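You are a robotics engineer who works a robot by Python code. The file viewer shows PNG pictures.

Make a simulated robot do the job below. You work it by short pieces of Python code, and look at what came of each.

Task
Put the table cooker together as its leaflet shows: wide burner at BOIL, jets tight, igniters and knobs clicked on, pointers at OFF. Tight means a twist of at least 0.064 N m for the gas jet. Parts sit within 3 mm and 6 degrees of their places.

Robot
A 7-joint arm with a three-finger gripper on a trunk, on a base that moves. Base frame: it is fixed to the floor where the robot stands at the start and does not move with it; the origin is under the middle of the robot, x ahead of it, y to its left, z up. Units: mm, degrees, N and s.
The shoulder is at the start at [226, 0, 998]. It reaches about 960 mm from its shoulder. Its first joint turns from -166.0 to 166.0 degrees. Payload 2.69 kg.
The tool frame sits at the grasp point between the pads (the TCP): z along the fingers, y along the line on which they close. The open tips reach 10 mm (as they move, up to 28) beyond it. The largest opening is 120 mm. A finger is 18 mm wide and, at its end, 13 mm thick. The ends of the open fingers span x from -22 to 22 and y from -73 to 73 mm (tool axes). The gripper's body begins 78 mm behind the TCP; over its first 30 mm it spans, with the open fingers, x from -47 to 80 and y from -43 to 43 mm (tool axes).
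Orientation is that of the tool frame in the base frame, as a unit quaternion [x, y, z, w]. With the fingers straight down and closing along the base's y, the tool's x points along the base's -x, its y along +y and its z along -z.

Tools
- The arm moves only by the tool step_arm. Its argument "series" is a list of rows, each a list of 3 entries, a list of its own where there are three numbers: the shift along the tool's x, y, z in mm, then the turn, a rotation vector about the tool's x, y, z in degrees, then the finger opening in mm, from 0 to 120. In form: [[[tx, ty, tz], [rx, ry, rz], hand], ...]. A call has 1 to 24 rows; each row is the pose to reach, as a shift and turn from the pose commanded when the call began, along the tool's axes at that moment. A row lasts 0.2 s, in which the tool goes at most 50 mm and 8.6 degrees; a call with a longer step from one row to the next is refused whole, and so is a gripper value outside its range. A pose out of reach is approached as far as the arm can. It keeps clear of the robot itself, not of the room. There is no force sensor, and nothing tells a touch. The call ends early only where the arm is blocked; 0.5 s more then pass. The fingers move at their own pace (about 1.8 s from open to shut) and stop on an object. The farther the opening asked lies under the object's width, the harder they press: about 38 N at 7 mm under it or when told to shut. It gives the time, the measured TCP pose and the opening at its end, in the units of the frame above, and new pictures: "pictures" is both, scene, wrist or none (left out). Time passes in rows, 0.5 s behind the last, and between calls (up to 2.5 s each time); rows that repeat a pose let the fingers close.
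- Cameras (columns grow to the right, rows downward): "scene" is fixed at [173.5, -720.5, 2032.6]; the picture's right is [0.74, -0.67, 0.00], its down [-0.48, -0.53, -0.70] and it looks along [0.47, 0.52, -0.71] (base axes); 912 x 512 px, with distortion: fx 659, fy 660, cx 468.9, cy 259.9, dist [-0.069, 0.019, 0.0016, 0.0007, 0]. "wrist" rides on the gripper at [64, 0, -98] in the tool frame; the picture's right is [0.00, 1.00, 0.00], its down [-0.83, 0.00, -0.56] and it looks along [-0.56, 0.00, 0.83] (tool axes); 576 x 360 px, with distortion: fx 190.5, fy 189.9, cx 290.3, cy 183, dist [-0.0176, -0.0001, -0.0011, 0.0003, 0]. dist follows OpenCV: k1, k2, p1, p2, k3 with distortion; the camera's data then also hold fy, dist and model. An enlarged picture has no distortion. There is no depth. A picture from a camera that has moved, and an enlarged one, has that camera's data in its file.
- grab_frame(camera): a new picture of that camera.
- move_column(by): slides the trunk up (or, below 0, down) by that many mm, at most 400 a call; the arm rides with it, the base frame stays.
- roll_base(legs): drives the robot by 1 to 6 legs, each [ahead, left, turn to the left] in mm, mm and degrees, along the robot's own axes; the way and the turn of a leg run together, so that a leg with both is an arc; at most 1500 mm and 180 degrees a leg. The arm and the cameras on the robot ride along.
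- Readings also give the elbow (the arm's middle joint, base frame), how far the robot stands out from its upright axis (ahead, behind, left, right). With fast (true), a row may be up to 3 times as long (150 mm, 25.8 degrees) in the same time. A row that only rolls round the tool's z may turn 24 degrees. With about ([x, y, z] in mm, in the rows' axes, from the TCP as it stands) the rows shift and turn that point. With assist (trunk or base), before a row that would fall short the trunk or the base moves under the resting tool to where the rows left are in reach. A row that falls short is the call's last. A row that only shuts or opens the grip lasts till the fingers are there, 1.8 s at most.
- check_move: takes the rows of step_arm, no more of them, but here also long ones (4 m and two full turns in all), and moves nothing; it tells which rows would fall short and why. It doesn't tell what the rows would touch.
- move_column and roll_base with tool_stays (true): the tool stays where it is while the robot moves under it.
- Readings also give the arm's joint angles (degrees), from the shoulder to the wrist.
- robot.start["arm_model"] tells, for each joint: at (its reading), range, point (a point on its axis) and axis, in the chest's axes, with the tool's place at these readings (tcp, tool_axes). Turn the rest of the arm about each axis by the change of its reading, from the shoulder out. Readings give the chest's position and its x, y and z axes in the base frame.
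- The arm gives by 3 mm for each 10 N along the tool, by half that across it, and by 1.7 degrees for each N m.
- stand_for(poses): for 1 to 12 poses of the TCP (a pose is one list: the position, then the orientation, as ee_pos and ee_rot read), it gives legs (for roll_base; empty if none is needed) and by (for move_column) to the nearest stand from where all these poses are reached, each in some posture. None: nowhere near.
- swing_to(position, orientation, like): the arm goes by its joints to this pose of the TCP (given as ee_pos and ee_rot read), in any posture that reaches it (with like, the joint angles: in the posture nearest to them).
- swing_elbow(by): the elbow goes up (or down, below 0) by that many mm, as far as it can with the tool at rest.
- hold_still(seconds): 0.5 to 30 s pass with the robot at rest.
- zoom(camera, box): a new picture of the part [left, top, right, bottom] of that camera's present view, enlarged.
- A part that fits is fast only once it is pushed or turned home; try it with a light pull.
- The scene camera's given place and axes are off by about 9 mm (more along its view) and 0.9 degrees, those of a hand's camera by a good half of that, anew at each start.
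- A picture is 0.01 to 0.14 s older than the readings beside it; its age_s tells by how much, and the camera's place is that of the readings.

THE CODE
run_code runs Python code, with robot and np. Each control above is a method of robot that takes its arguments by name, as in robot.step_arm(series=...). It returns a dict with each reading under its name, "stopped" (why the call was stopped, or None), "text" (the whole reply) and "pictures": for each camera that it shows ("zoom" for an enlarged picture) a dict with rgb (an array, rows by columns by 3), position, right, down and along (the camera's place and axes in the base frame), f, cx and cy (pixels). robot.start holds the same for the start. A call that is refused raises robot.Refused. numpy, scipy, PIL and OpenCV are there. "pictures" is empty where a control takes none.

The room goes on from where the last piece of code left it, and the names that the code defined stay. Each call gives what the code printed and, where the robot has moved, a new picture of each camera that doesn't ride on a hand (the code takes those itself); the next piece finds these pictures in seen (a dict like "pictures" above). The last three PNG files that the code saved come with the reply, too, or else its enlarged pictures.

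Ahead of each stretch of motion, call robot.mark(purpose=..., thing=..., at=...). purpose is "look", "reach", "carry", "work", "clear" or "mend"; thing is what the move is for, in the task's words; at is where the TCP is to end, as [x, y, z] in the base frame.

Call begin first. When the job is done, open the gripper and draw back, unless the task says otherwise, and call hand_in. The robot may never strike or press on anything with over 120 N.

Request:
begin()

```text
The code runs in /workdir/runs/start0.
time: 0.0
ee_pos: [573.9, 0.9, 1145.8]
ee_rot: [0.0, 1.0, 0.0, 0.0]
grip_width: 119.9
joint angles: [63.8, 122.1, -52.2, 99.9, -47.5, 114.8, -122.8]
elbow: [382.6, -252.5, 1208.5]
trunk travel left (down, up): [-575.0, 38.0]
robot x, y, heading: [0.7, -1.3, 0.0]
stands out: [624.0, 306.0, 306.0, 322.0]
chest position: [126.1, -0.2, 997.6]
chest axes: [[1.0, 0.0, 0.0], [0.0, 1.0, 0.0], [0.0, 0.0, 1.0]]
at 0 s; pictures: scene
```

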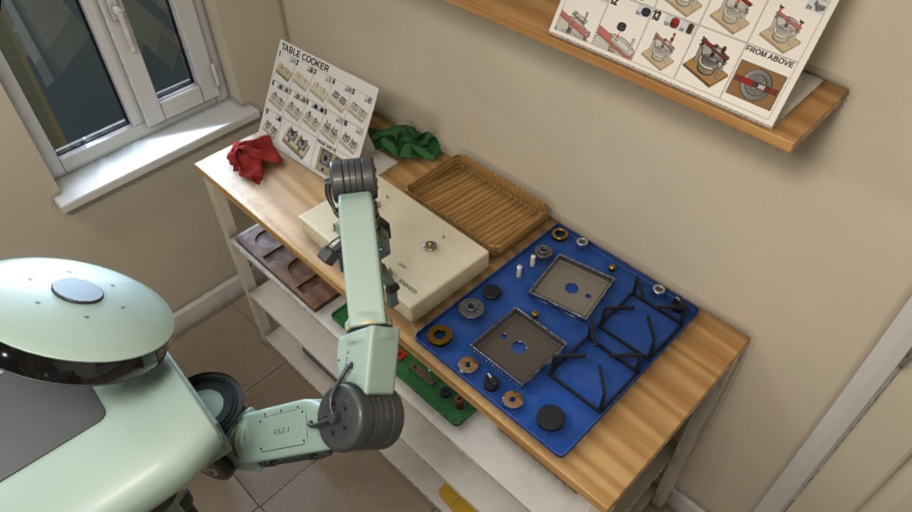

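```python
import numpy as np, cv2
from PIL import Image
print({k:(v if k not in ('pictures',) else None) for k,v in robot.start.items()})
def save(p,name): Image.fromarray(p['rgb']).save(name)
z=robot.zoom(camera='scene',box=[250,35,400,185]); p=z['pictures']['zoom']; print({k:v for k,v in p.items() if k!='rgb'}, p['rgb'].shape); save(p,'a.png')
z=robot.zoom(camera='scene',box=[400,215,710,465]); p=z['pictures']['zoom']; save(p,'b.png')
z=robot.grab_frame(camera='wrist'); p=z['pictures']['wrist']; save(p,'c.png');print({k:v for k,v in p.items() if k!='rgb'})
```

```text
{'stopped': None, 'text': 'time: 0.0\nee_pos: [573.9, 0.9, 1145.8]\nee_rot: [0.0, 1.0, 0.0, 0.0]\ngrip_width: 119.9\njoint angles: [63.8, 122.1, -52.2, 99.9, -47.5, 114.8, -122.8]\nelbow: [382.6, -252.5, 1208.5]\ntrunk travel left (down, up): [-575.0, 38.0]\nrobot x, y, heading: [0.7, -1.3, 0.0]\nstands out: [624.0, 306.0, 306.0, 322.0]\nchest position: [126.1, -0.2, 997.6]\nchest axes: [[1.0, 0.0, 0.0], [0.0, 1.0, 0.0], [0.0, 0.0, 1.0]]', 'time': 0.0, 'ee_pos': [573.9, 0.9, 1145.8], 'ee_rot': [0.0, 1.0, 0.0, 0.0], 'grip_width': 119.9, 'joint angles': [63.8, 122.1, -52.2, 99.9, -47.5, 114.8, -122.8], 'elbow': [382.6, -252.5, 1208.5], 'trunk travel left (down, up)': [-575.0, 38.0], 'robot x, y, heading': [0.7, -1.3, 0.0], 'stands out': [624.0, 306.0, 306.0, 322.0], 'chest position': [126.1, -0.2, 997.6], 'chest axes': [[1.0, 0.0, 0.0], [0.0, 1.0, 0.0], [0.0, 0.0, 1.0]], 'pictures': None, 'arm_model': {'at': [63.78, 122.07, -52.18, 99.93, -47.54, 114.85, -122.82], 'range': [[-164.0, 164.0], [-66.0, 124.0], [-147.0, 147.0], [2.0, 147.0], [-164.0, 164.0], [-115.0, 115.0], [-172.0, 172.0]], 'point': [[100.0, 0.0, 100.0], [100.0, 0.0, 0.0], [140.4, -82.1, 57.3], [254.7, -251.1, 209.5], [327.8, -185.7, 279.5],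 [448.2, 0.9, 382.4], [448.2, 0.9, 312.4]], 'axis': [[0.0, 0.0, -1.0], [-0.8971, -0.4418, 0.0], [0.3744, -0.7602, 0.5309], [-0.7354, 0.1054, 0.6694], [0.4918, 0.7626, 0.4202], [-0.8404, 0.542, 0.0], [0.0, 0.0001, -1.0]], 'slides': [False, False, False, False, False, False, False], 'tcp': [448.2, 1.0, 147.0], 'tool_axes': [[-1.0, 0.0, 0.0], [0.0, 1.0, 0.0001], [0.0, 0.0001, -1.0]]}}
{'position': array([ 173.5, -720.5, 2032.6]), 'right': array([ 0.7403, -0.6723,  0.    ]), 'down': array([-0.48  , -0.5286, -0.7001]), 'along': array([ 0.4707,  0.5183, -0.714 ]), 'f': 2204.3, 'cx': 943.9, 'cy': 764.6, 'age_s': 0.026} (514, 912, 3)
{'position': array([5.101e+02, 1.200e+00, 1.245e+03]), 'right': array([-5.8e-03,  1.0e+00, -1.0e-04]), 'down': array([0.8305, 0.0049, 0.557 ]), 'along': array([ 0.557 ,  0.0031, -0.8305]), 'f': 190.5, 'cx': 290.3, 'cy': 183.0, 'fy': 189.9, 'dist': array([-0.0176, -0.0001, -0.0011,  0.0003,  0.    ]), 'model': 'radial', 'age_s': 0.015}
at 0 s; pictures: a.png, b.png, c.png
```

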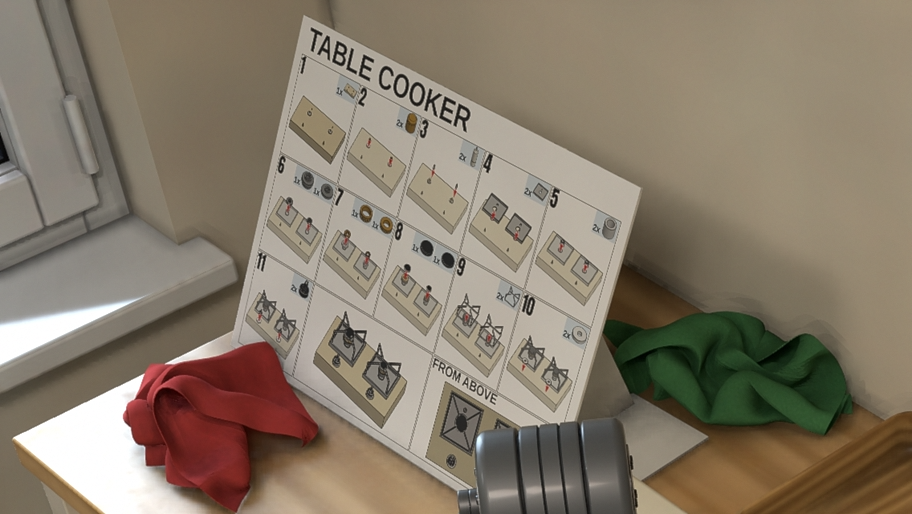

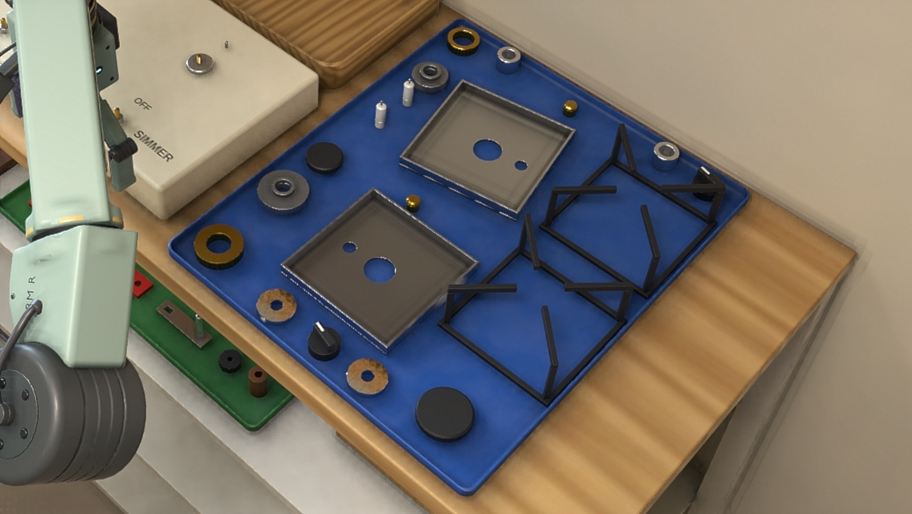

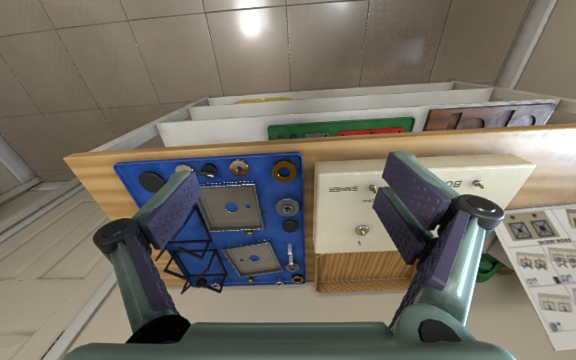

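```python
def zoom(cam,box,name=None):
    z=robot.zoom(camera=cam,box=box); p=z['pictures']['zoom']
    if name: save(p,name)
    return p
zoom('scene',[270,50,335,100],'a.png');zoom('scene',[315,68,385,122],'b.png');zoom('scene',[258,85,330,140],'c.png')
```

```text
at 0 s; pictures: a.png, b.png, c.png
```

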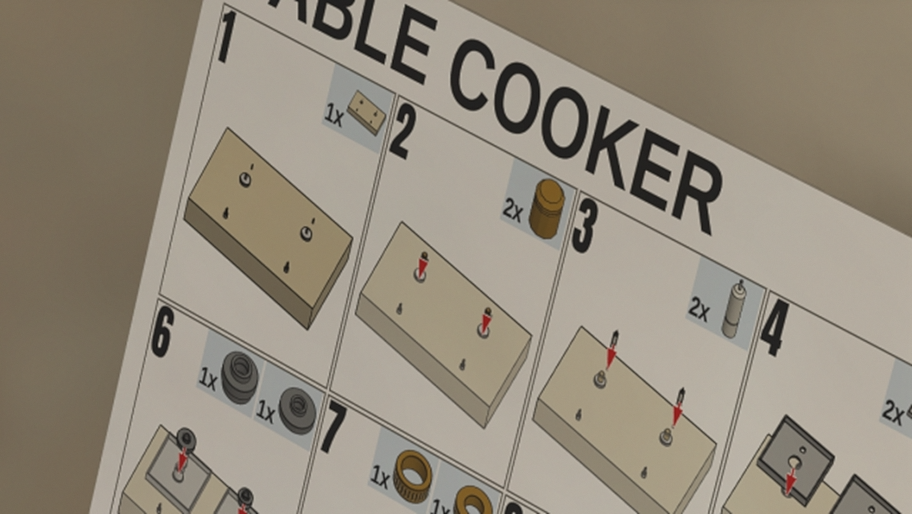

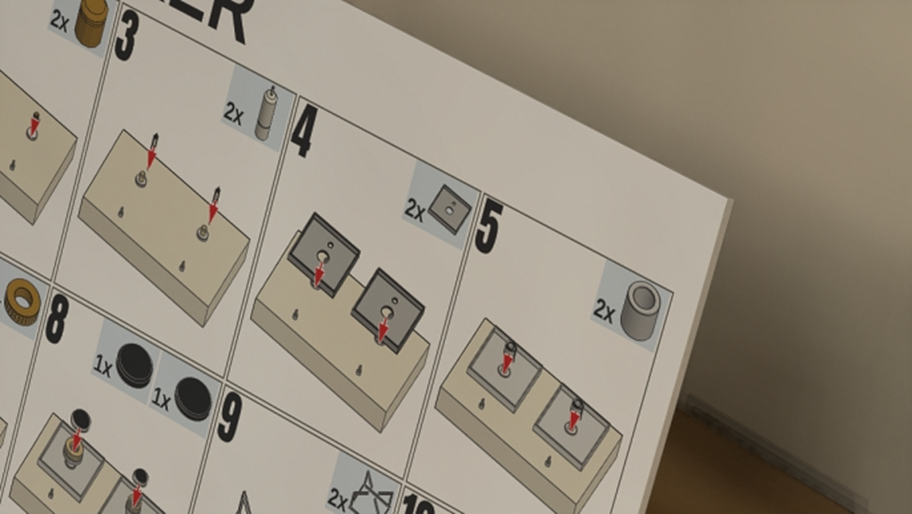

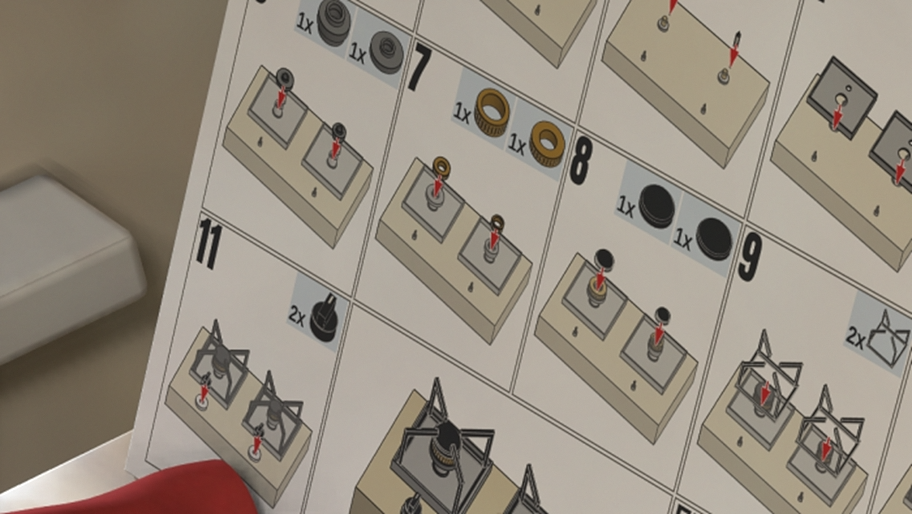

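```python
zoom('scene',[310,105,375,155],'a.png');zoom('scene',[275,115,330,170],'b.png');zoom('scene',[310,140,360,180],'c.png')
```

```text
at 0 s; pictures: a.png, b.png, c.png
```

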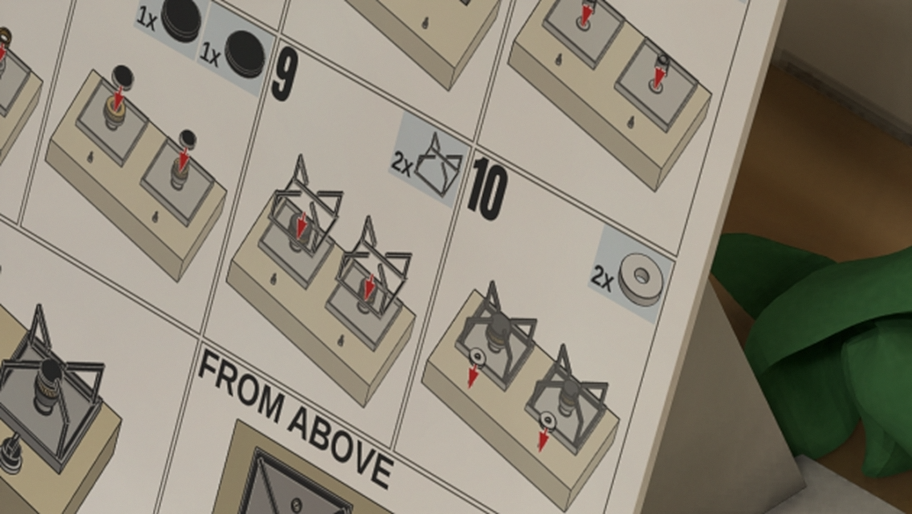

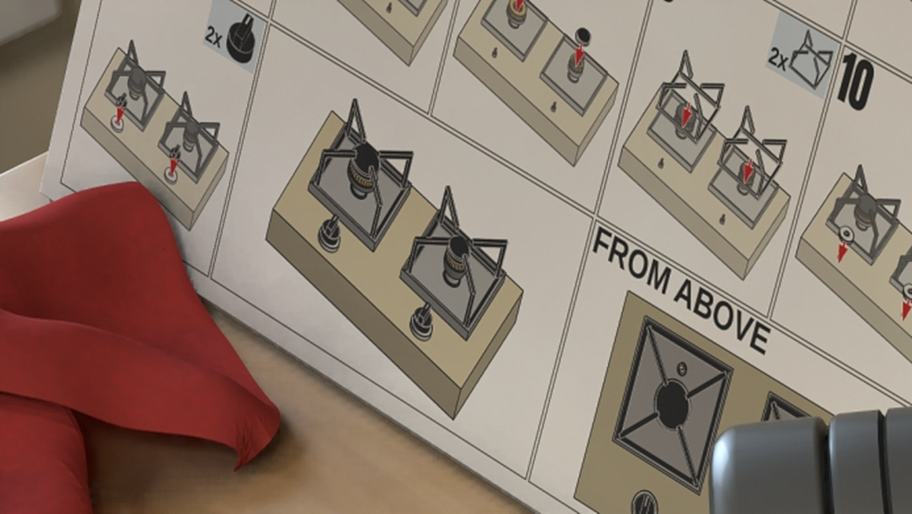

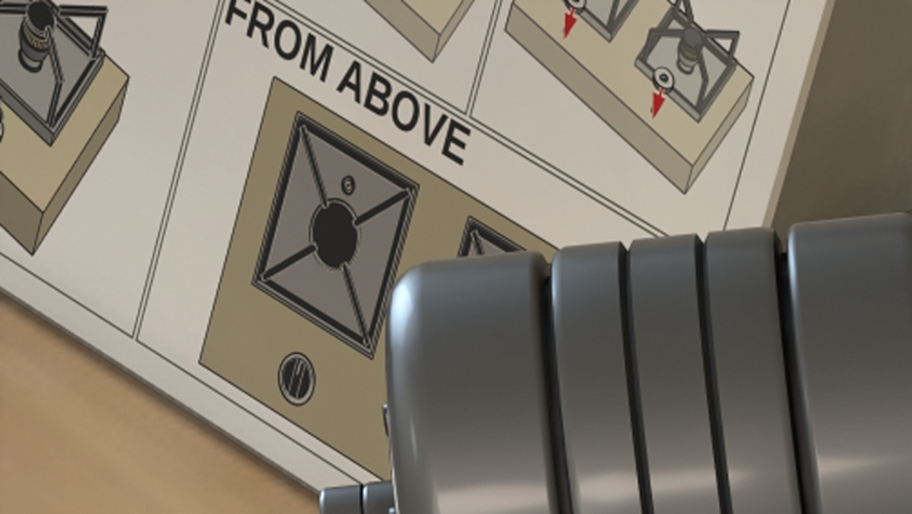

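```python
zoom('scene',[500,220,620,290],'a.png');zoom('scene',[410,275,540,350],'b.png');zoom('scene',[440,345,590,440],'c.png')
```

```text
at 0 s; pictures: a.png, b.png, c.png
```

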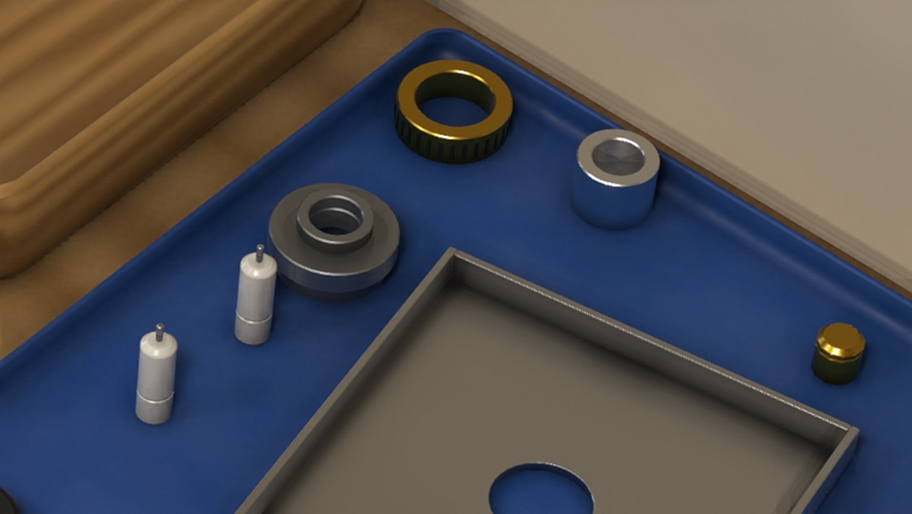

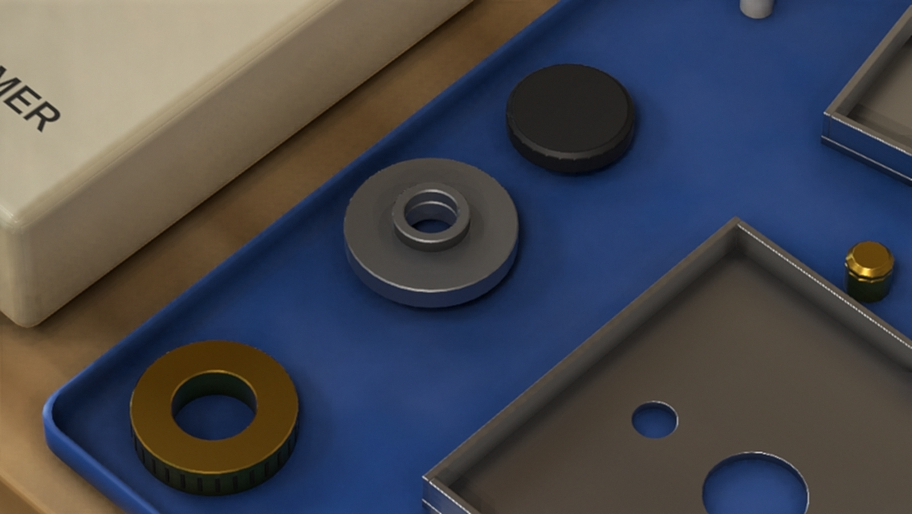

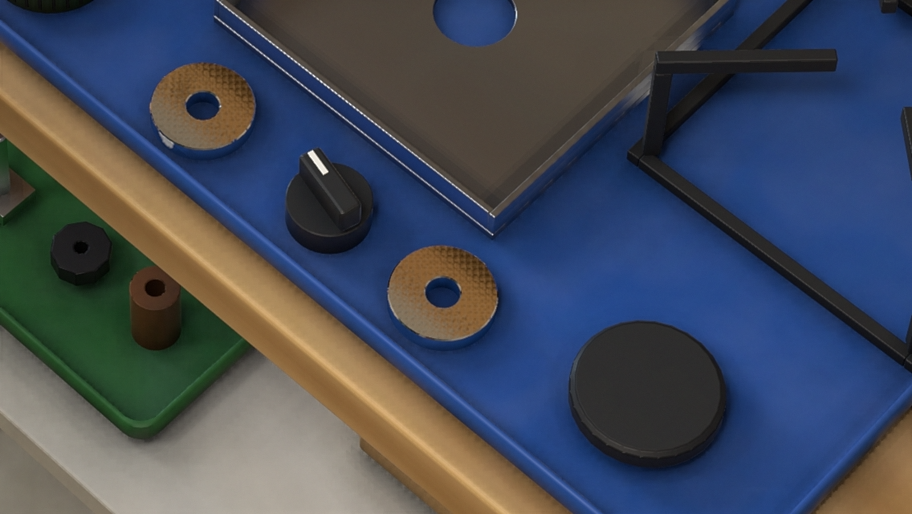

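```python
zoom('scene',[370,210,500,310],'a.png');zoom('scene',[590,260,710,370],'b.png');zoom('wrist',[300,140,550,280],'c.png')
```

```text
at 0 s; pictures: a.png, b.png, c.png
```

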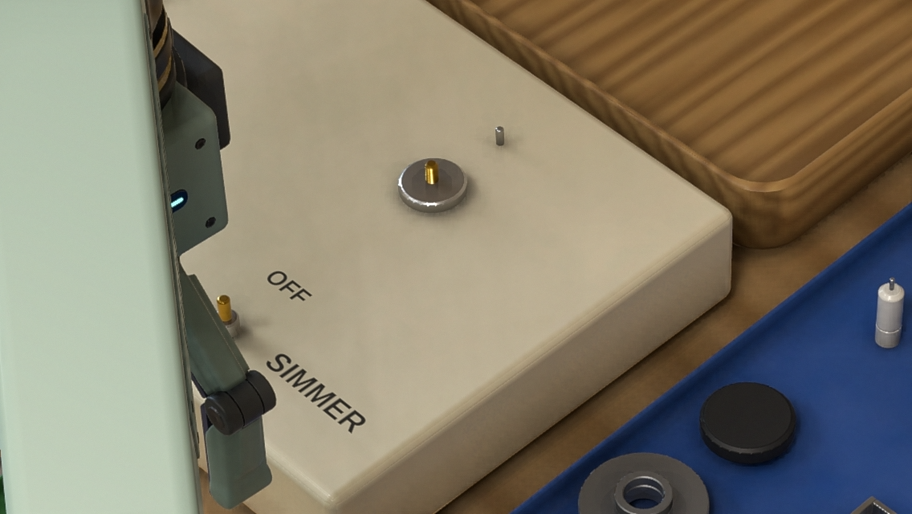

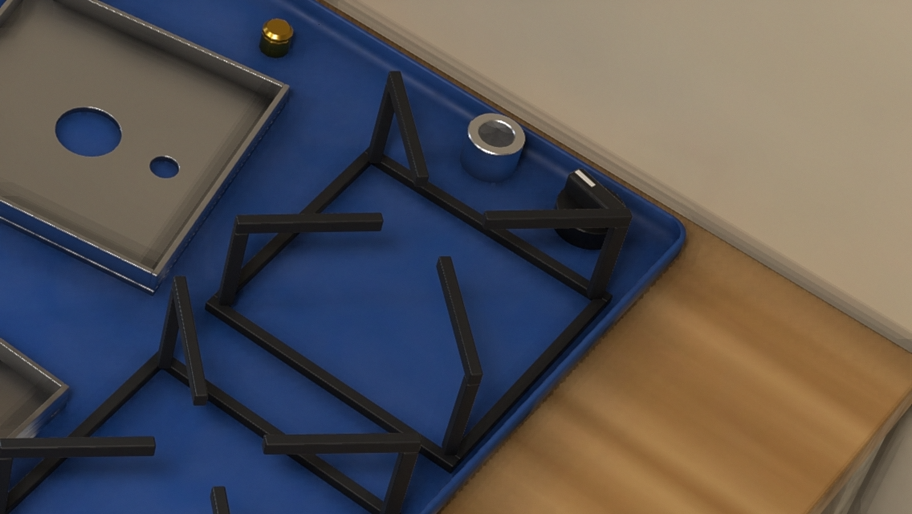

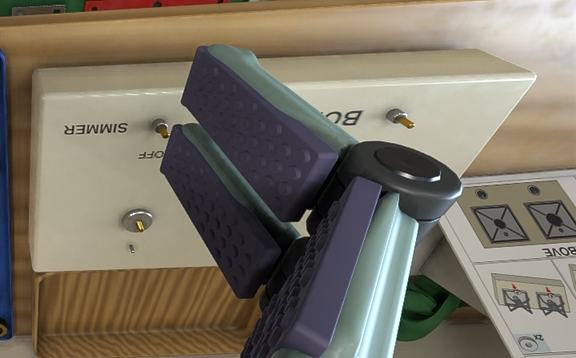

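```python
import pickle, os
from scipy.spatial.transform import Rotation as Rot
from scipy.optimize import least_squares
np.set_printoptions(precision=2,suppress=True,linewidth=150)
PICS={}
ST={'last':robot.start}
def pose():
    r=ST['last']; return np.array(r['ee_pos'],float), Rot.from_quat(r['ee_rot'])
def Z(cam,box,key,fn=None):
    z=robot.zoom(camera=cam,box=[float(b) for b in box]); p=dict(z['pictures']['zoom']); p['cam']=cam
    p['ee']=pose(); PICS[key]=p
    if fn: save(p,fn)
    return p
def G(cam,key,fn=None):
    z=robot.grab_frame(camera=cam); p=dict(z['pictures'][cam]); p['cam']=cam; p['ee']=pose(); PICS[key]=p
    if fn: save(p,fn)
    return p
z=robot.zoom(camera='wrist',box=[200,150,320,225]); print({k:v for k,v in z.items() if k!='pictures'}); print({k:v for k,v in z['pictures']['zoom'].items() if k!='rgb'})
print({k:v for k,v in robot.start['pictures']['scene'].items() if k!='rgb'})
Z('wrist',[190,150,320,231],'w0a','a.png');Z('wrist',[190,215,320,296],'w0b','b.png');Z('wrist',[305,170,425,260],'w0c','c.png')
```

```text
{'stopped': None, 'text': '4.74 times; it has an f, cx and cy of its own', '4.74 times; it has an f, cx and cy of its own': ''}
{'position': array([ 510.1,    1.2, 1245. ]), 'right': array([-0.01,  1.  , -0.  ]), 'down': array([0.83, 0.  , 0.56]), 'along': array([ 0.56,  0.  , -0.83]), 'f': 903.0, 'cx': 432.9, 'cy': 157.3, 'age_s': 0.015}
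{'position': array([ 173.5, -720.5, 2032.6]), 'right': array([ 0.74, -0.67,  0.  ]), 'down': array([-0.48, -0.53, -0.7 ]), 'along': array([ 0.47,  0.52, -0.71]), 'f': 659.0, 'cx': 468.9, 'cy': 259.9, 'fy': 660.0, 'dist': array([-0.07,  0.02,  0.  ,  0.  ,  0.  ]), 'model': 'radial', 'age_s': 0.026}
at 0 s; pictures: a.png, b.png, c.png
```

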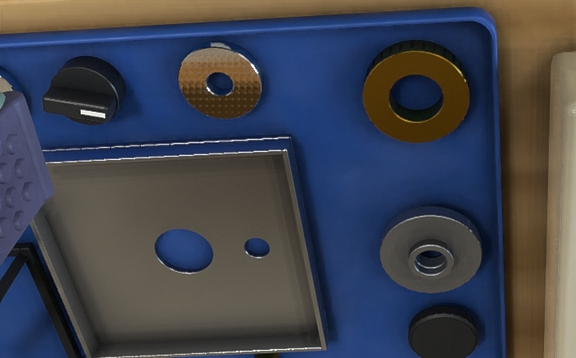

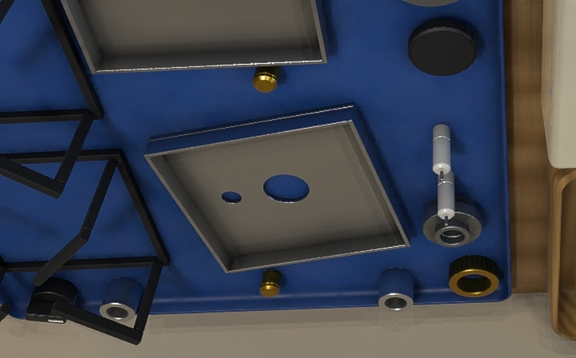

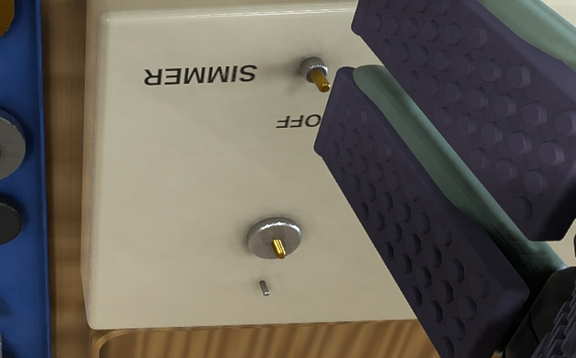

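```python
Z('scene',[500,220,620,290],'s1');Z('scene',[410,275,540,350],'s2');Z('scene',[440,345,590,440],'s3');Z('scene',[370,210,500,310],'s4');Z('scene',[590,260,710,370],'s5')
CAL={'scene':np.zeros(6),'wrist':np.zeros(6)}  # dpos (cam axes), rotvec deg (cam axes)
def camRt(p,cal=None):
    c=(cal or CAL)[p['cam']]
    R=np.array([p['right'],p['down'],p['along']],float).T
    U,_,Vt=np.linalg.svd(R); R=U@Vt
    t=np.array(p['position'],float)+R@c[:3]
    return R@Rot.from_rotvec(np.radians(c[3:])).as_matrix(),t
def proj(p,X,cal=None):
    R,t=camRt(p,cal); X=np.asarray(X,float); c=(X-t)@R
    x=c[...,0]/c[...,2]; y=c[...,1]/c[...,2]
    if 'dist' in p:
        k1,k2,p1,p2,k3=p['dist']; r2=x*x+y*y; k=1+k1*r2+k2*r2*r2+k3*r2**3
        x,y=x*k+2*p1*x*y+p2*(r2+2*x*x), y*k+p1*(r2+2*y*y)+2*p2*x*y
    return np.stack([p['f']*x+p['cx'],p.get('fy',p['f'])*y+p['cy']],-1)
def ray(p,uv,cal=None):
    R,t=camRt(p,cal); uv=np.asarray(uv,float)
    if 'dist' in p:
        K=np.array([[p['f'],0,p['cx']],[0,p['fy'],p['cy']],[0,0,1]])
        n=cv2.undistortPoints(uv.reshape(-1,1,2),K,np.array(p['dist'])).reshape(uv.shape)
    else: n=(uv-[p['cx'],p['cy']])/p['f']
    d=np.concatenate([n,np.ones(n.shape[:-1]+(1,))],-1)@R.T
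    return t,d/np.linalg.norm(d,axis=-1,keepdims=True)
def onz(k,uv,z):
    p=PICS[k] if isinstance(k,str) else k
    t,d=ray(p,uv); return t+d*((z-t[2])/d[...,2:3])
def tri(obs):
    A=np.zeros((3,3));b=np.zeros(3)
    for k,uv in obs:
        t,d=ray(PICS[k],uv); M=np.eye(3)-np.outer(d,d); A+=M;b+=M@t
    X=np.linalg.solve(A,b)
    return X,[float(np.linalg.norm(np.cross(X-ray(PICS[k],uv)[0],ray(PICS[k],uv)[1]))) for k,uv in obs]
OBS={
'jet2':[('s1',(841,339)),('w0b',(270,289))],
'jet1':[('s2',(869,254)),('w0b',(265,84))],
'crownS':[('s1',(454,99)),('w0b',(474,282))],
'tube1':[('s1',(618,157)),('w0b',(396,303))],
'baseS':[('s1',(335,215)),('w0b',(453,236))],
'ignB':[('s1',(160,325)),('w0b',(441,180))],
'crownW':[('s2',(215,405)),('w0a',(416,97))],
'baseW':[('s2',(431,210)),('w0a',(431,260))],
'capS':[('s2',(569,111)),('w0b',(443,49))],
't1small':[('s2',(655,419)),('w0a',(257,247))],
't1c1':[('s2',(423,478)),('w0a',(289,150))],
't1c2':[('s2',(737,217)),('w0a',(326,349))],
'wash1':[('s3',(203,105)),('w0a',(220,83))],
'studR':[('s4',(432,161)),('w0c',(280,253))],
'pinR':[('s4',(500,127)),('w0c',(266,293))],
'shaftR':[('s4',(224,297)),('w0c',(324,87))],
'tube2':[('s5',(496,133)),('w0b',(118,312))],
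}
for n,o in OBS.items(): print(n,*tri(o))
```

```text
jet2 [1175.57 -135.83  881.69] [0.6426820710722939, 0.6426820710720144]
jet1 [ 929.5  -111.18  883.11] [1.717875768504381, 1.7178757685043766]
crownS [1169.77   30.46  878.5 ] [0.6225233835028172, 0.6225233835030357]
tube1 [1180.81  -33.19  889.43] [0.08223134585296227, 0.08223134585298798]
baseS [1088.78   12.28  888.56] [0.7309271172537636, 0.7309271172537495]
ignB [994.07   3.08 907.48] [1.1172482450533456, 1.1172482450536543]
crownW [728.86 -11.51 879.62] [2.808491283933606, 2.8084912839338174]
baseW [831.17  -3.51 888.03] [2.767759253511547, 2.7677592535115227]
capS [902.72   4.2  877.81] [2.132281245222645, 2.132281245222905]
t1small [ 835.34 -106.45  871.55] [1.9631922772148902, 1.9631922772149153]
t1c1 [759.   -78.84 881.71] [1.618205461261515, 1.6182054612615122]
t1c2 [909.24 -69.95 882.22] [1.623561232991305, 1.623561232991515]
wash1 [ 722.71 -111.25  876.01] [2.262686830272731, 2.262686830272656]
studR [868.74 182.09 934.57] [2.605891326315759, 2.6058913263158208]
pinR [911.14 183.11 930.01] [1.6771095802417795, 1.677109580241564]
shaftR [741.08 175.5  936.92] [2.991776262200511, 2.9917762622001307]
tube2 [1191.84 -260.07  891.58] [0.029572643584082577, 0.029572643583916036]
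at 0 s; pictures: 023_zoom.png, 024_zoom.png, 025_zoom.png
```

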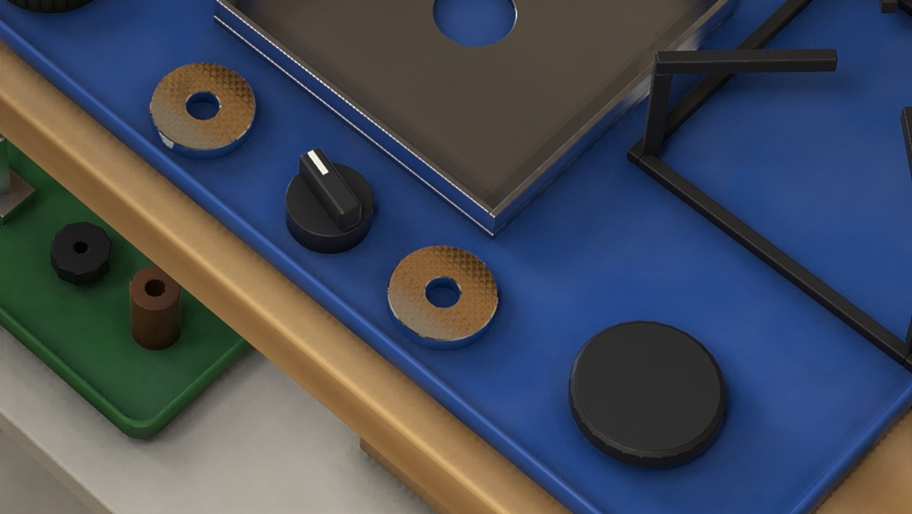

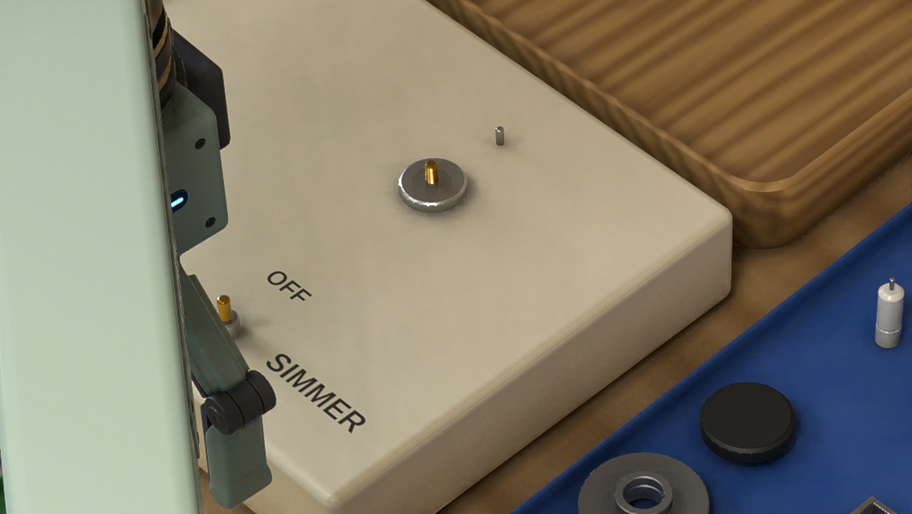

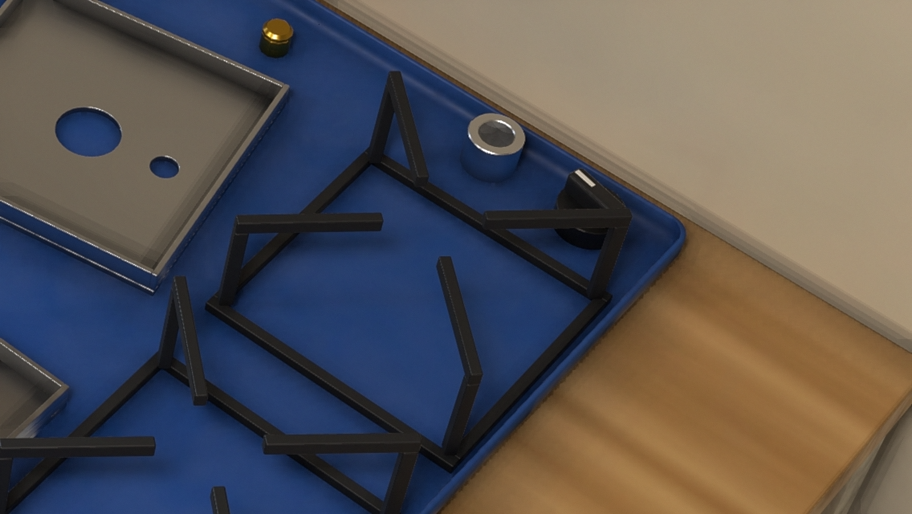

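```python
G('scene','s0'); G('wrist','w0')
for n,uv in dict(rearR=(749,339),frontL=(195,162),frontR=(603,511),rear2=(560,222)).items(): print(n,onz('s0',uv,860))
Z('scene',[660,270,780,370],'s6','a.png'); Z('scene',[720,40,880,170],'s7','b.png'); Z('wrist',[40,120,330,330],'w0d','c.png')
print(onz('s1',(440,30),872),onz('s5',(686,228),872),onz('s2',(45,410),872))
```

```text
rearR [1246.68 -477.95  860.  ]
frontL [618.41 978.36 860.  ]
frontR [ 696.41 -509.48  860.  ]
rear2 [1219.18   72.54  860.  ]
[1198.94   62.87  872.  ] [1227.06 -353.78  872.  ] [693.54  29.9  872.  ]
at 0 s; pictures: a.png, b.png, c.png
```

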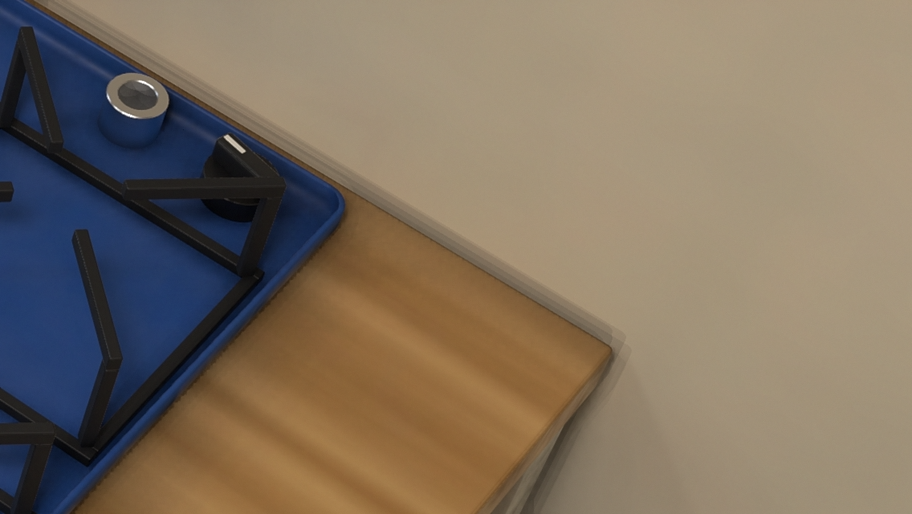

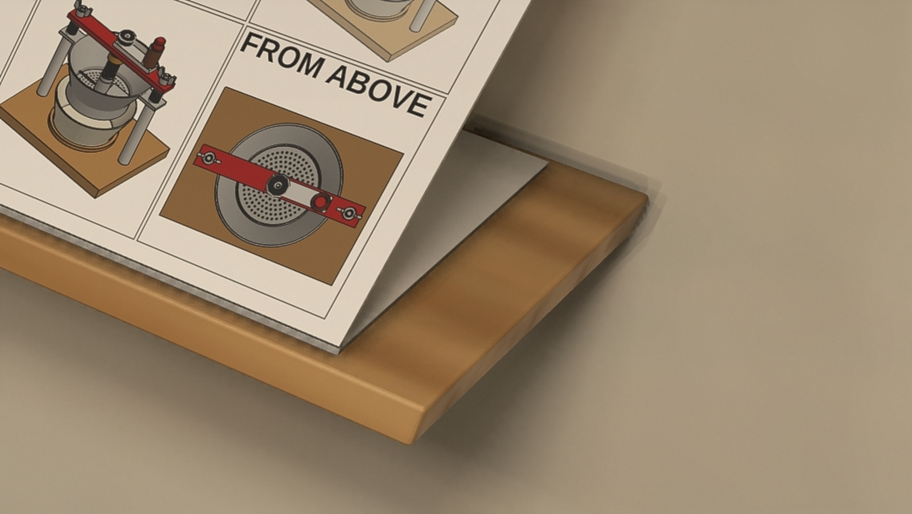

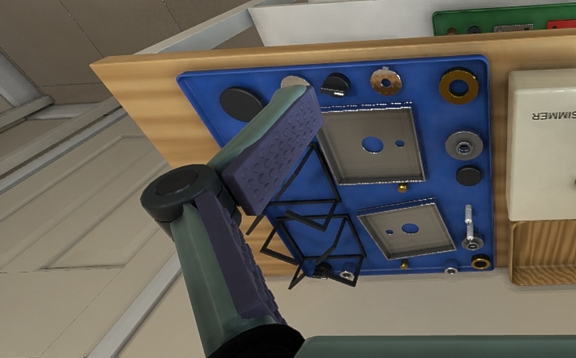

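```python
t,d=ray(PICS['s7'],(648,195)); 
for xw in (1245,1260): 
    P=t+d*((xw-t[0])/d[0]); print('shelf rear corner',P, onz('s7',(420,412),P[2]))
R0=Rot.from_quat([0,1,0,0])
def ori(yaw=0,tilt=0,tiltdir=3):
    # yaw about base z; tilt>0 points the fingers towards direction tiltdir
    ax=np.array([np.sin(np.radians(tiltdir)),-np.cos(np.radians(tiltdir)),0])
    return Rot.from_rotvec(ax*np.radians(tilt))*Rot.from_euler('z',yaw,degrees=True)*R0
print(ori(0,10).apply([0,0,1]))
def P7(p,R): return [float(x) for x in list(p)+list(R.as_quat())]
poses=[P7((1176,-136,895),ori(3)),P7((1192,-260,900),ori(3,8)),P7((1195,-325,905),ori(3,8)),P7((1192,-260,960),ori(3,8)),P7((729,-11,890),ori(3)),P7((729,-11,1000),ori(3)),P7((723,-111,890),ori(3)),P7((741,175,960),ori(3)),P7((730,395,960),ori(3)),P7((860,400,1060),ori(3)),P7((869,182,1060),ori(3))]
print(robot.stand_for(poses=poses))
print(robot.stand_for(poses=poses[:4]))
```

```text
shelf rear corner [1245.   -450.52 1487.33] [1031.82 -464.19 1487.33]
shelf rear corner [1260.   -446.74 1479.69] [1043.84 -460.6  1479.69]
[ 0.17  0.01 -0.98]
{'stopped': None, 'text': 'legs: None\nby: None', 'legs': None, 'by': None, 'pictures': {}}
{'stopped': None, 'text': 'legs: [[900.0, -825.0, 0.0], [0.0, 0.0, 30.0]]\nby: 0.0', 'legs': [[900.0, -825.0, 0.0], [0.0, 0.0, 30.0]], 'by': 0.0, 'pictures': {}}
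at 0 s; pictures: scene
```

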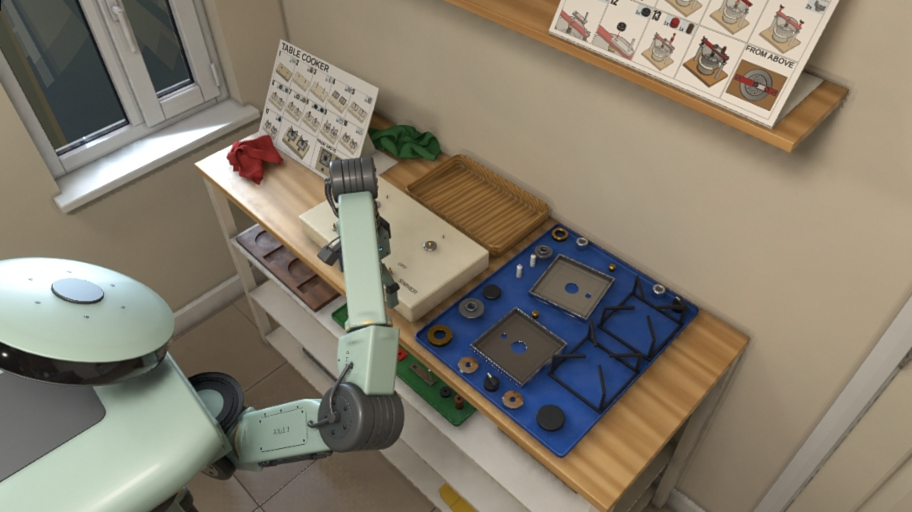

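```python
def sf(ps):
    r=robot.stand_for(poses=ps); return r['legs'],r['by']
for p,tl in [((1176,-136,895),0),((1176,-136,895),10),((1192,-260,900),8),((1192,-260,900),20),((1195,-325,905),15),((1181,-33,900),10),((1090,12,900),0),((1000,0,900),0),((929,-111,890),0),((860,400,960),0),((729,-11,890),0)]:
    print(p,tl,sf([P7(p,ori(3,tl))]))
print(sf([P7((929,-111,890),ori(3)),P7((1176,-136,895),ori(3)),P7((869,182,960),ori(3)),P7((860,400,960),ori(3))]))
```

```text
(1176, -136, 895) 0 ([[300.0, -75.0, 0.0]], 0.0)
(1176, -136, 895) 10 ([[300.0, -75.0, 0.0]], 0.0)
(1192, -260, 900) 8 ([[300.0, -225.0, 0.0]], 0.0)
(1192, -260, 900) 20 ([[300.0, -225.0, 0.0]], 0.0)
(1195, -325, 905) 15 ([[300.0, -300.0, 0.0]], 0.0)
(1181, -33, 900) 10 ([[300.0, 0.0, 0.0]], 0.0)
(1090, 12, 900) 0 ([[300.0, 0.0, 0.0]], 0.0)
(1000, 0, 900) 0 ([[225.0, 0.0, 0.0]], 0.0)
(929, -111, 890) 0 ([[150.0, 0.0, 0.0]], 0.0)
(860, 400, 960) 0 ([[150.0, 150.0, 0.0]], 0.0)
(729, -11, 890) 0 ([], 0.0)
([[300.0, 0.0, 0.0]], 0.0)
at 0 s; pictures: scene
```

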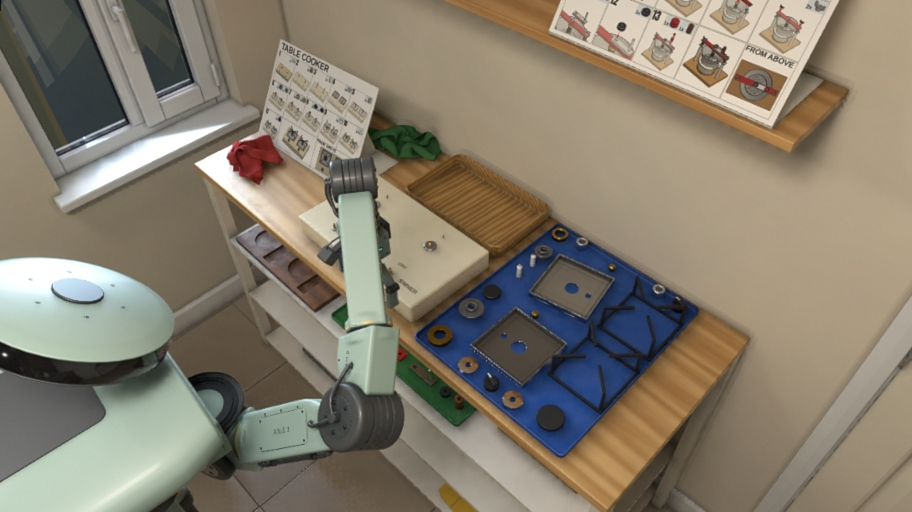

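```python
far=P7((1176,-136,895),ori(3))
for p in [(729,-11,890),(729,-11,1000),(723,-111,890),(741,175,960),(730,395,960),(860,400,1060),(869,182,1060),(831,-3,890),(835,-150,890),(750,-300,890)]:
    print(p,sf([far,P7(p,ori(3))]))
AM=robot.start['arm_model']
def fk(q):
    R=np.eye(3); t=np.zeros(3); pts=[]
    for i in range(7):
        a=np.array(AM['axis'][i]); a/=np.linalg.norm(a); p=np.array(AM['point'][i])
        pts.append(R@p+t)
        Ri=Rot.from_rotvec(a*np.radians(q[i]-AM['at'][i])).as_matrix()
        t=R@(p-Ri@p)+t; R=R@Ri
    return R@np.array(AM['tcp'])+t, R@np.array(AM['tool_axes']).T, np.array(pts)
for q4 in (2,30,60,100,130,147):
    q=list(AM['at']); q[3]=q4; print(q4,np.linalg.norm(fk(q)[2][5]-[100,0,0]))
print(fk([0,0,0,0,0,0,0]))
print(fk([0,90,0,90,0,0,0]))
```

```text
(729, -11, 890) ([[300.0, -150.0, 0.0]], 0.0)
(729, -11, 1000) ([[300.0, -75.0, 0.0]], 0.0)
(723, -111, 890) ([[300.0, -300.0, 0.0]], 0.0)
(741, 175, 960) ([[300.0, -75.0, 0.0]], 0.0)
(730, 395, 960) ([[300.0, -75.0, 0.0]], 0.0)
(860, 400, 1060) ([[300.0, 0.0, 0.0]], 0.0)
(869, 182, 1060) ([[300.0, -75.0, 0.0]], 0.0)
(831, -3, 890) ([[300.0, -75.0, 0.0]], 0.0)
(835, -150, 890) ([[300.0, -75.0, 0.0]], 0.0)
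(750, -300, 890) ([[300.0, -75.0, 0.0]], 0.0)
2 721.1576450737831
30 713.7594500239541
60 658.8412119601302
100 516.8695570406536
130 368.23429237761616
147 272.1395425527606
(array([  99.98,    0.05, -955.44]), array([[-1.,  0., -0.],
       [ 0.,  1., -0.],
       [ 0., -0., -1.]]), array([[ 100.  ,    0.  ,  100.  ],
       [ 100.  ,    0.  ,    0.  ],
       [  99.97,   -0.03, -107.96],
       [ 135.27,   -0.06, -360.04],
       [ 100.05,   -0.06, -475.28],
       [ 100.  ,   -0.02, -720.04],
       [  99.99,   -0.02, -790.04]]))
(array([495.33,   0.09, 630.66]), array([[ 1., -0.,  0.],
       [ 0.,  1.,  0.],
       [-0., -0.,  1.]]), array([[100.  ,   0.  , 100.  ],
       [100.  ,   0.  ,   0.  ],
       [207.96,  -0.03,  -0.03],
       [460.04,  -0.06,  35.27],
       [495.26,  -0.05, 150.51],
       [495.32,   0.01, 395.26],
       [495.32,   0.01, 465.26]]))
at 0 s; pictures: scene
```

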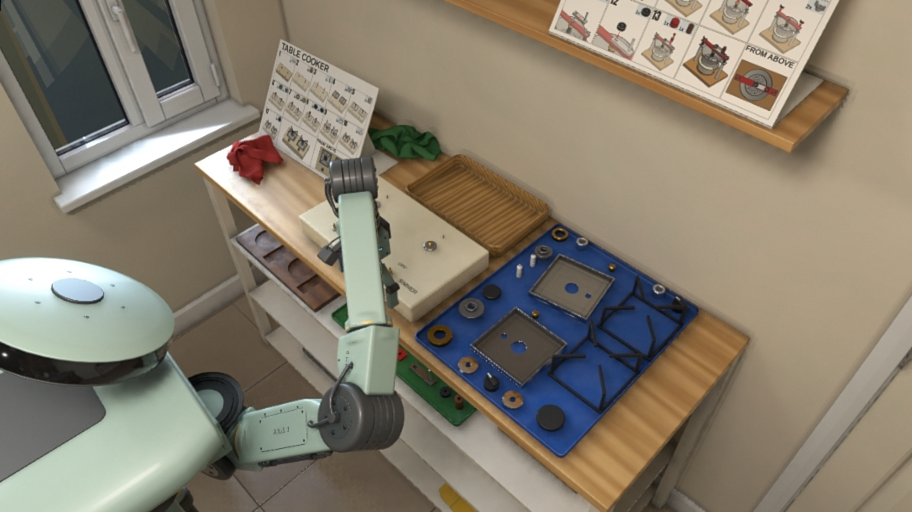

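```python
def show(r):
    print({k:r.get(k) for k in ('stopped','time','ee_pos','ee_rot','grip_width','joint angles','elbow','robot x, y, heading','chest position')})
robot.mark(purpose='reach',thing='gas jet',at=[874,-20,1146])
r=robot.roll_base(legs=[[300,-20,0]]); ST['last']=r; show(r); print(r['text'])
G('wrist','w1','a.png')
```

```text
{'stopped': None, 'time': 2.4, 'ee_pos': [875.2, -19.7, 1144.9], 'ee_rot': [0.001, 1.0, 0.0, 0.0], 'grip_width': 119.9, 'joint angles': [63.8, 122.1, -52.2, 99.9, -47.5, 114.8, -122.8], 'elbow': [683.1, -274.7, 1210.1], 'robot x, y, heading': [300.4, -22.6, 0.2], 'chest position': [427.3, -20.1, 997.8]}
time: 2.4
ee_pos: [875.2, -19.7, 1144.9]
ee_rot: [0.001, 1.0, 0.0, 0.0]
grip_width: 119.9
joint angles: [63.8, 122.1, -52.2, 99.9, -47.5, 114.8, -122.8]
elbow: [683.1, -274.7, 1210.1]
trunk travel left (down, up): [-575.0, 38.0]
robot x, y, heading: [300.4, -22.6, 0.2]
stands out: [625.0, 306.0, 306.0, 322.0]
chest position: [427.3, -20.1, 997.8]
chest axes: [[1.0, -0.0013, -0.0002], [0.0013, 1.0, 0.0], [0.0002, 0.0, 1.0]]
at 2 s; pictures: scene, a.png
```

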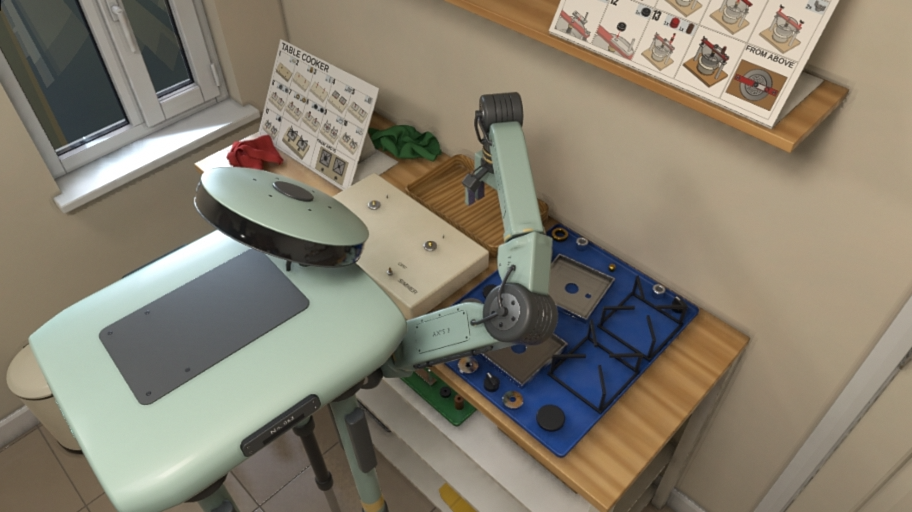

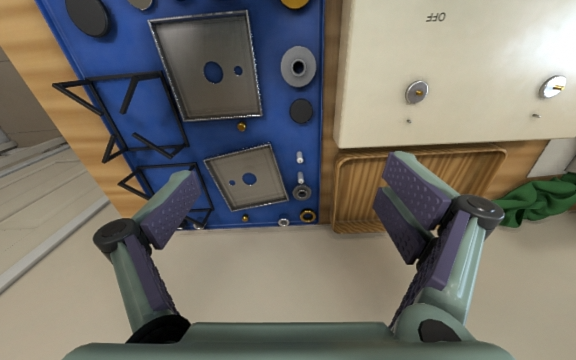

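```python
Z('wrist',[200,95,296,155],'w1a','a.png');Z('wrist',[230,170,326,230],'w1b','b.png');Z('wrist',[370,70,466,130],'w1c','c.png')
```

```text
at 2 s; pictures: a.png, b.png, c.png
```

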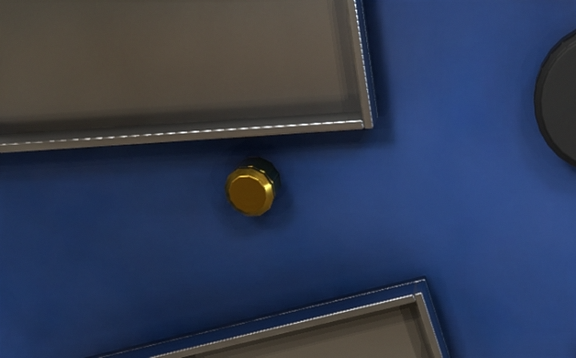

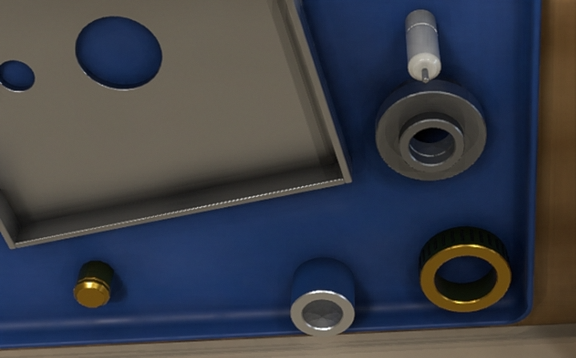

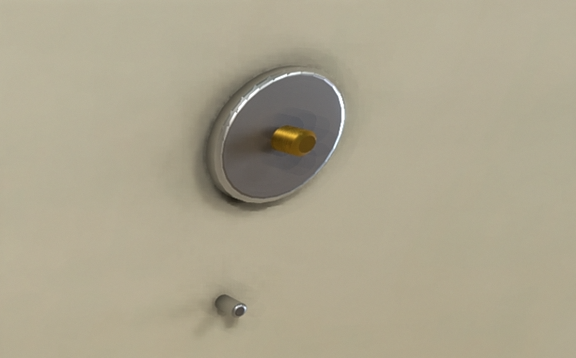

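```python
Z('wrist',[480,68,576,128],'w1d','a.png');Z('wrist',[225,40,335,125],'w1e','b.png');Z('scene',[340,180,460,290],'s8','c.png')
```

```text
at 2 s; pictures: a.png, b.png, c.png
```

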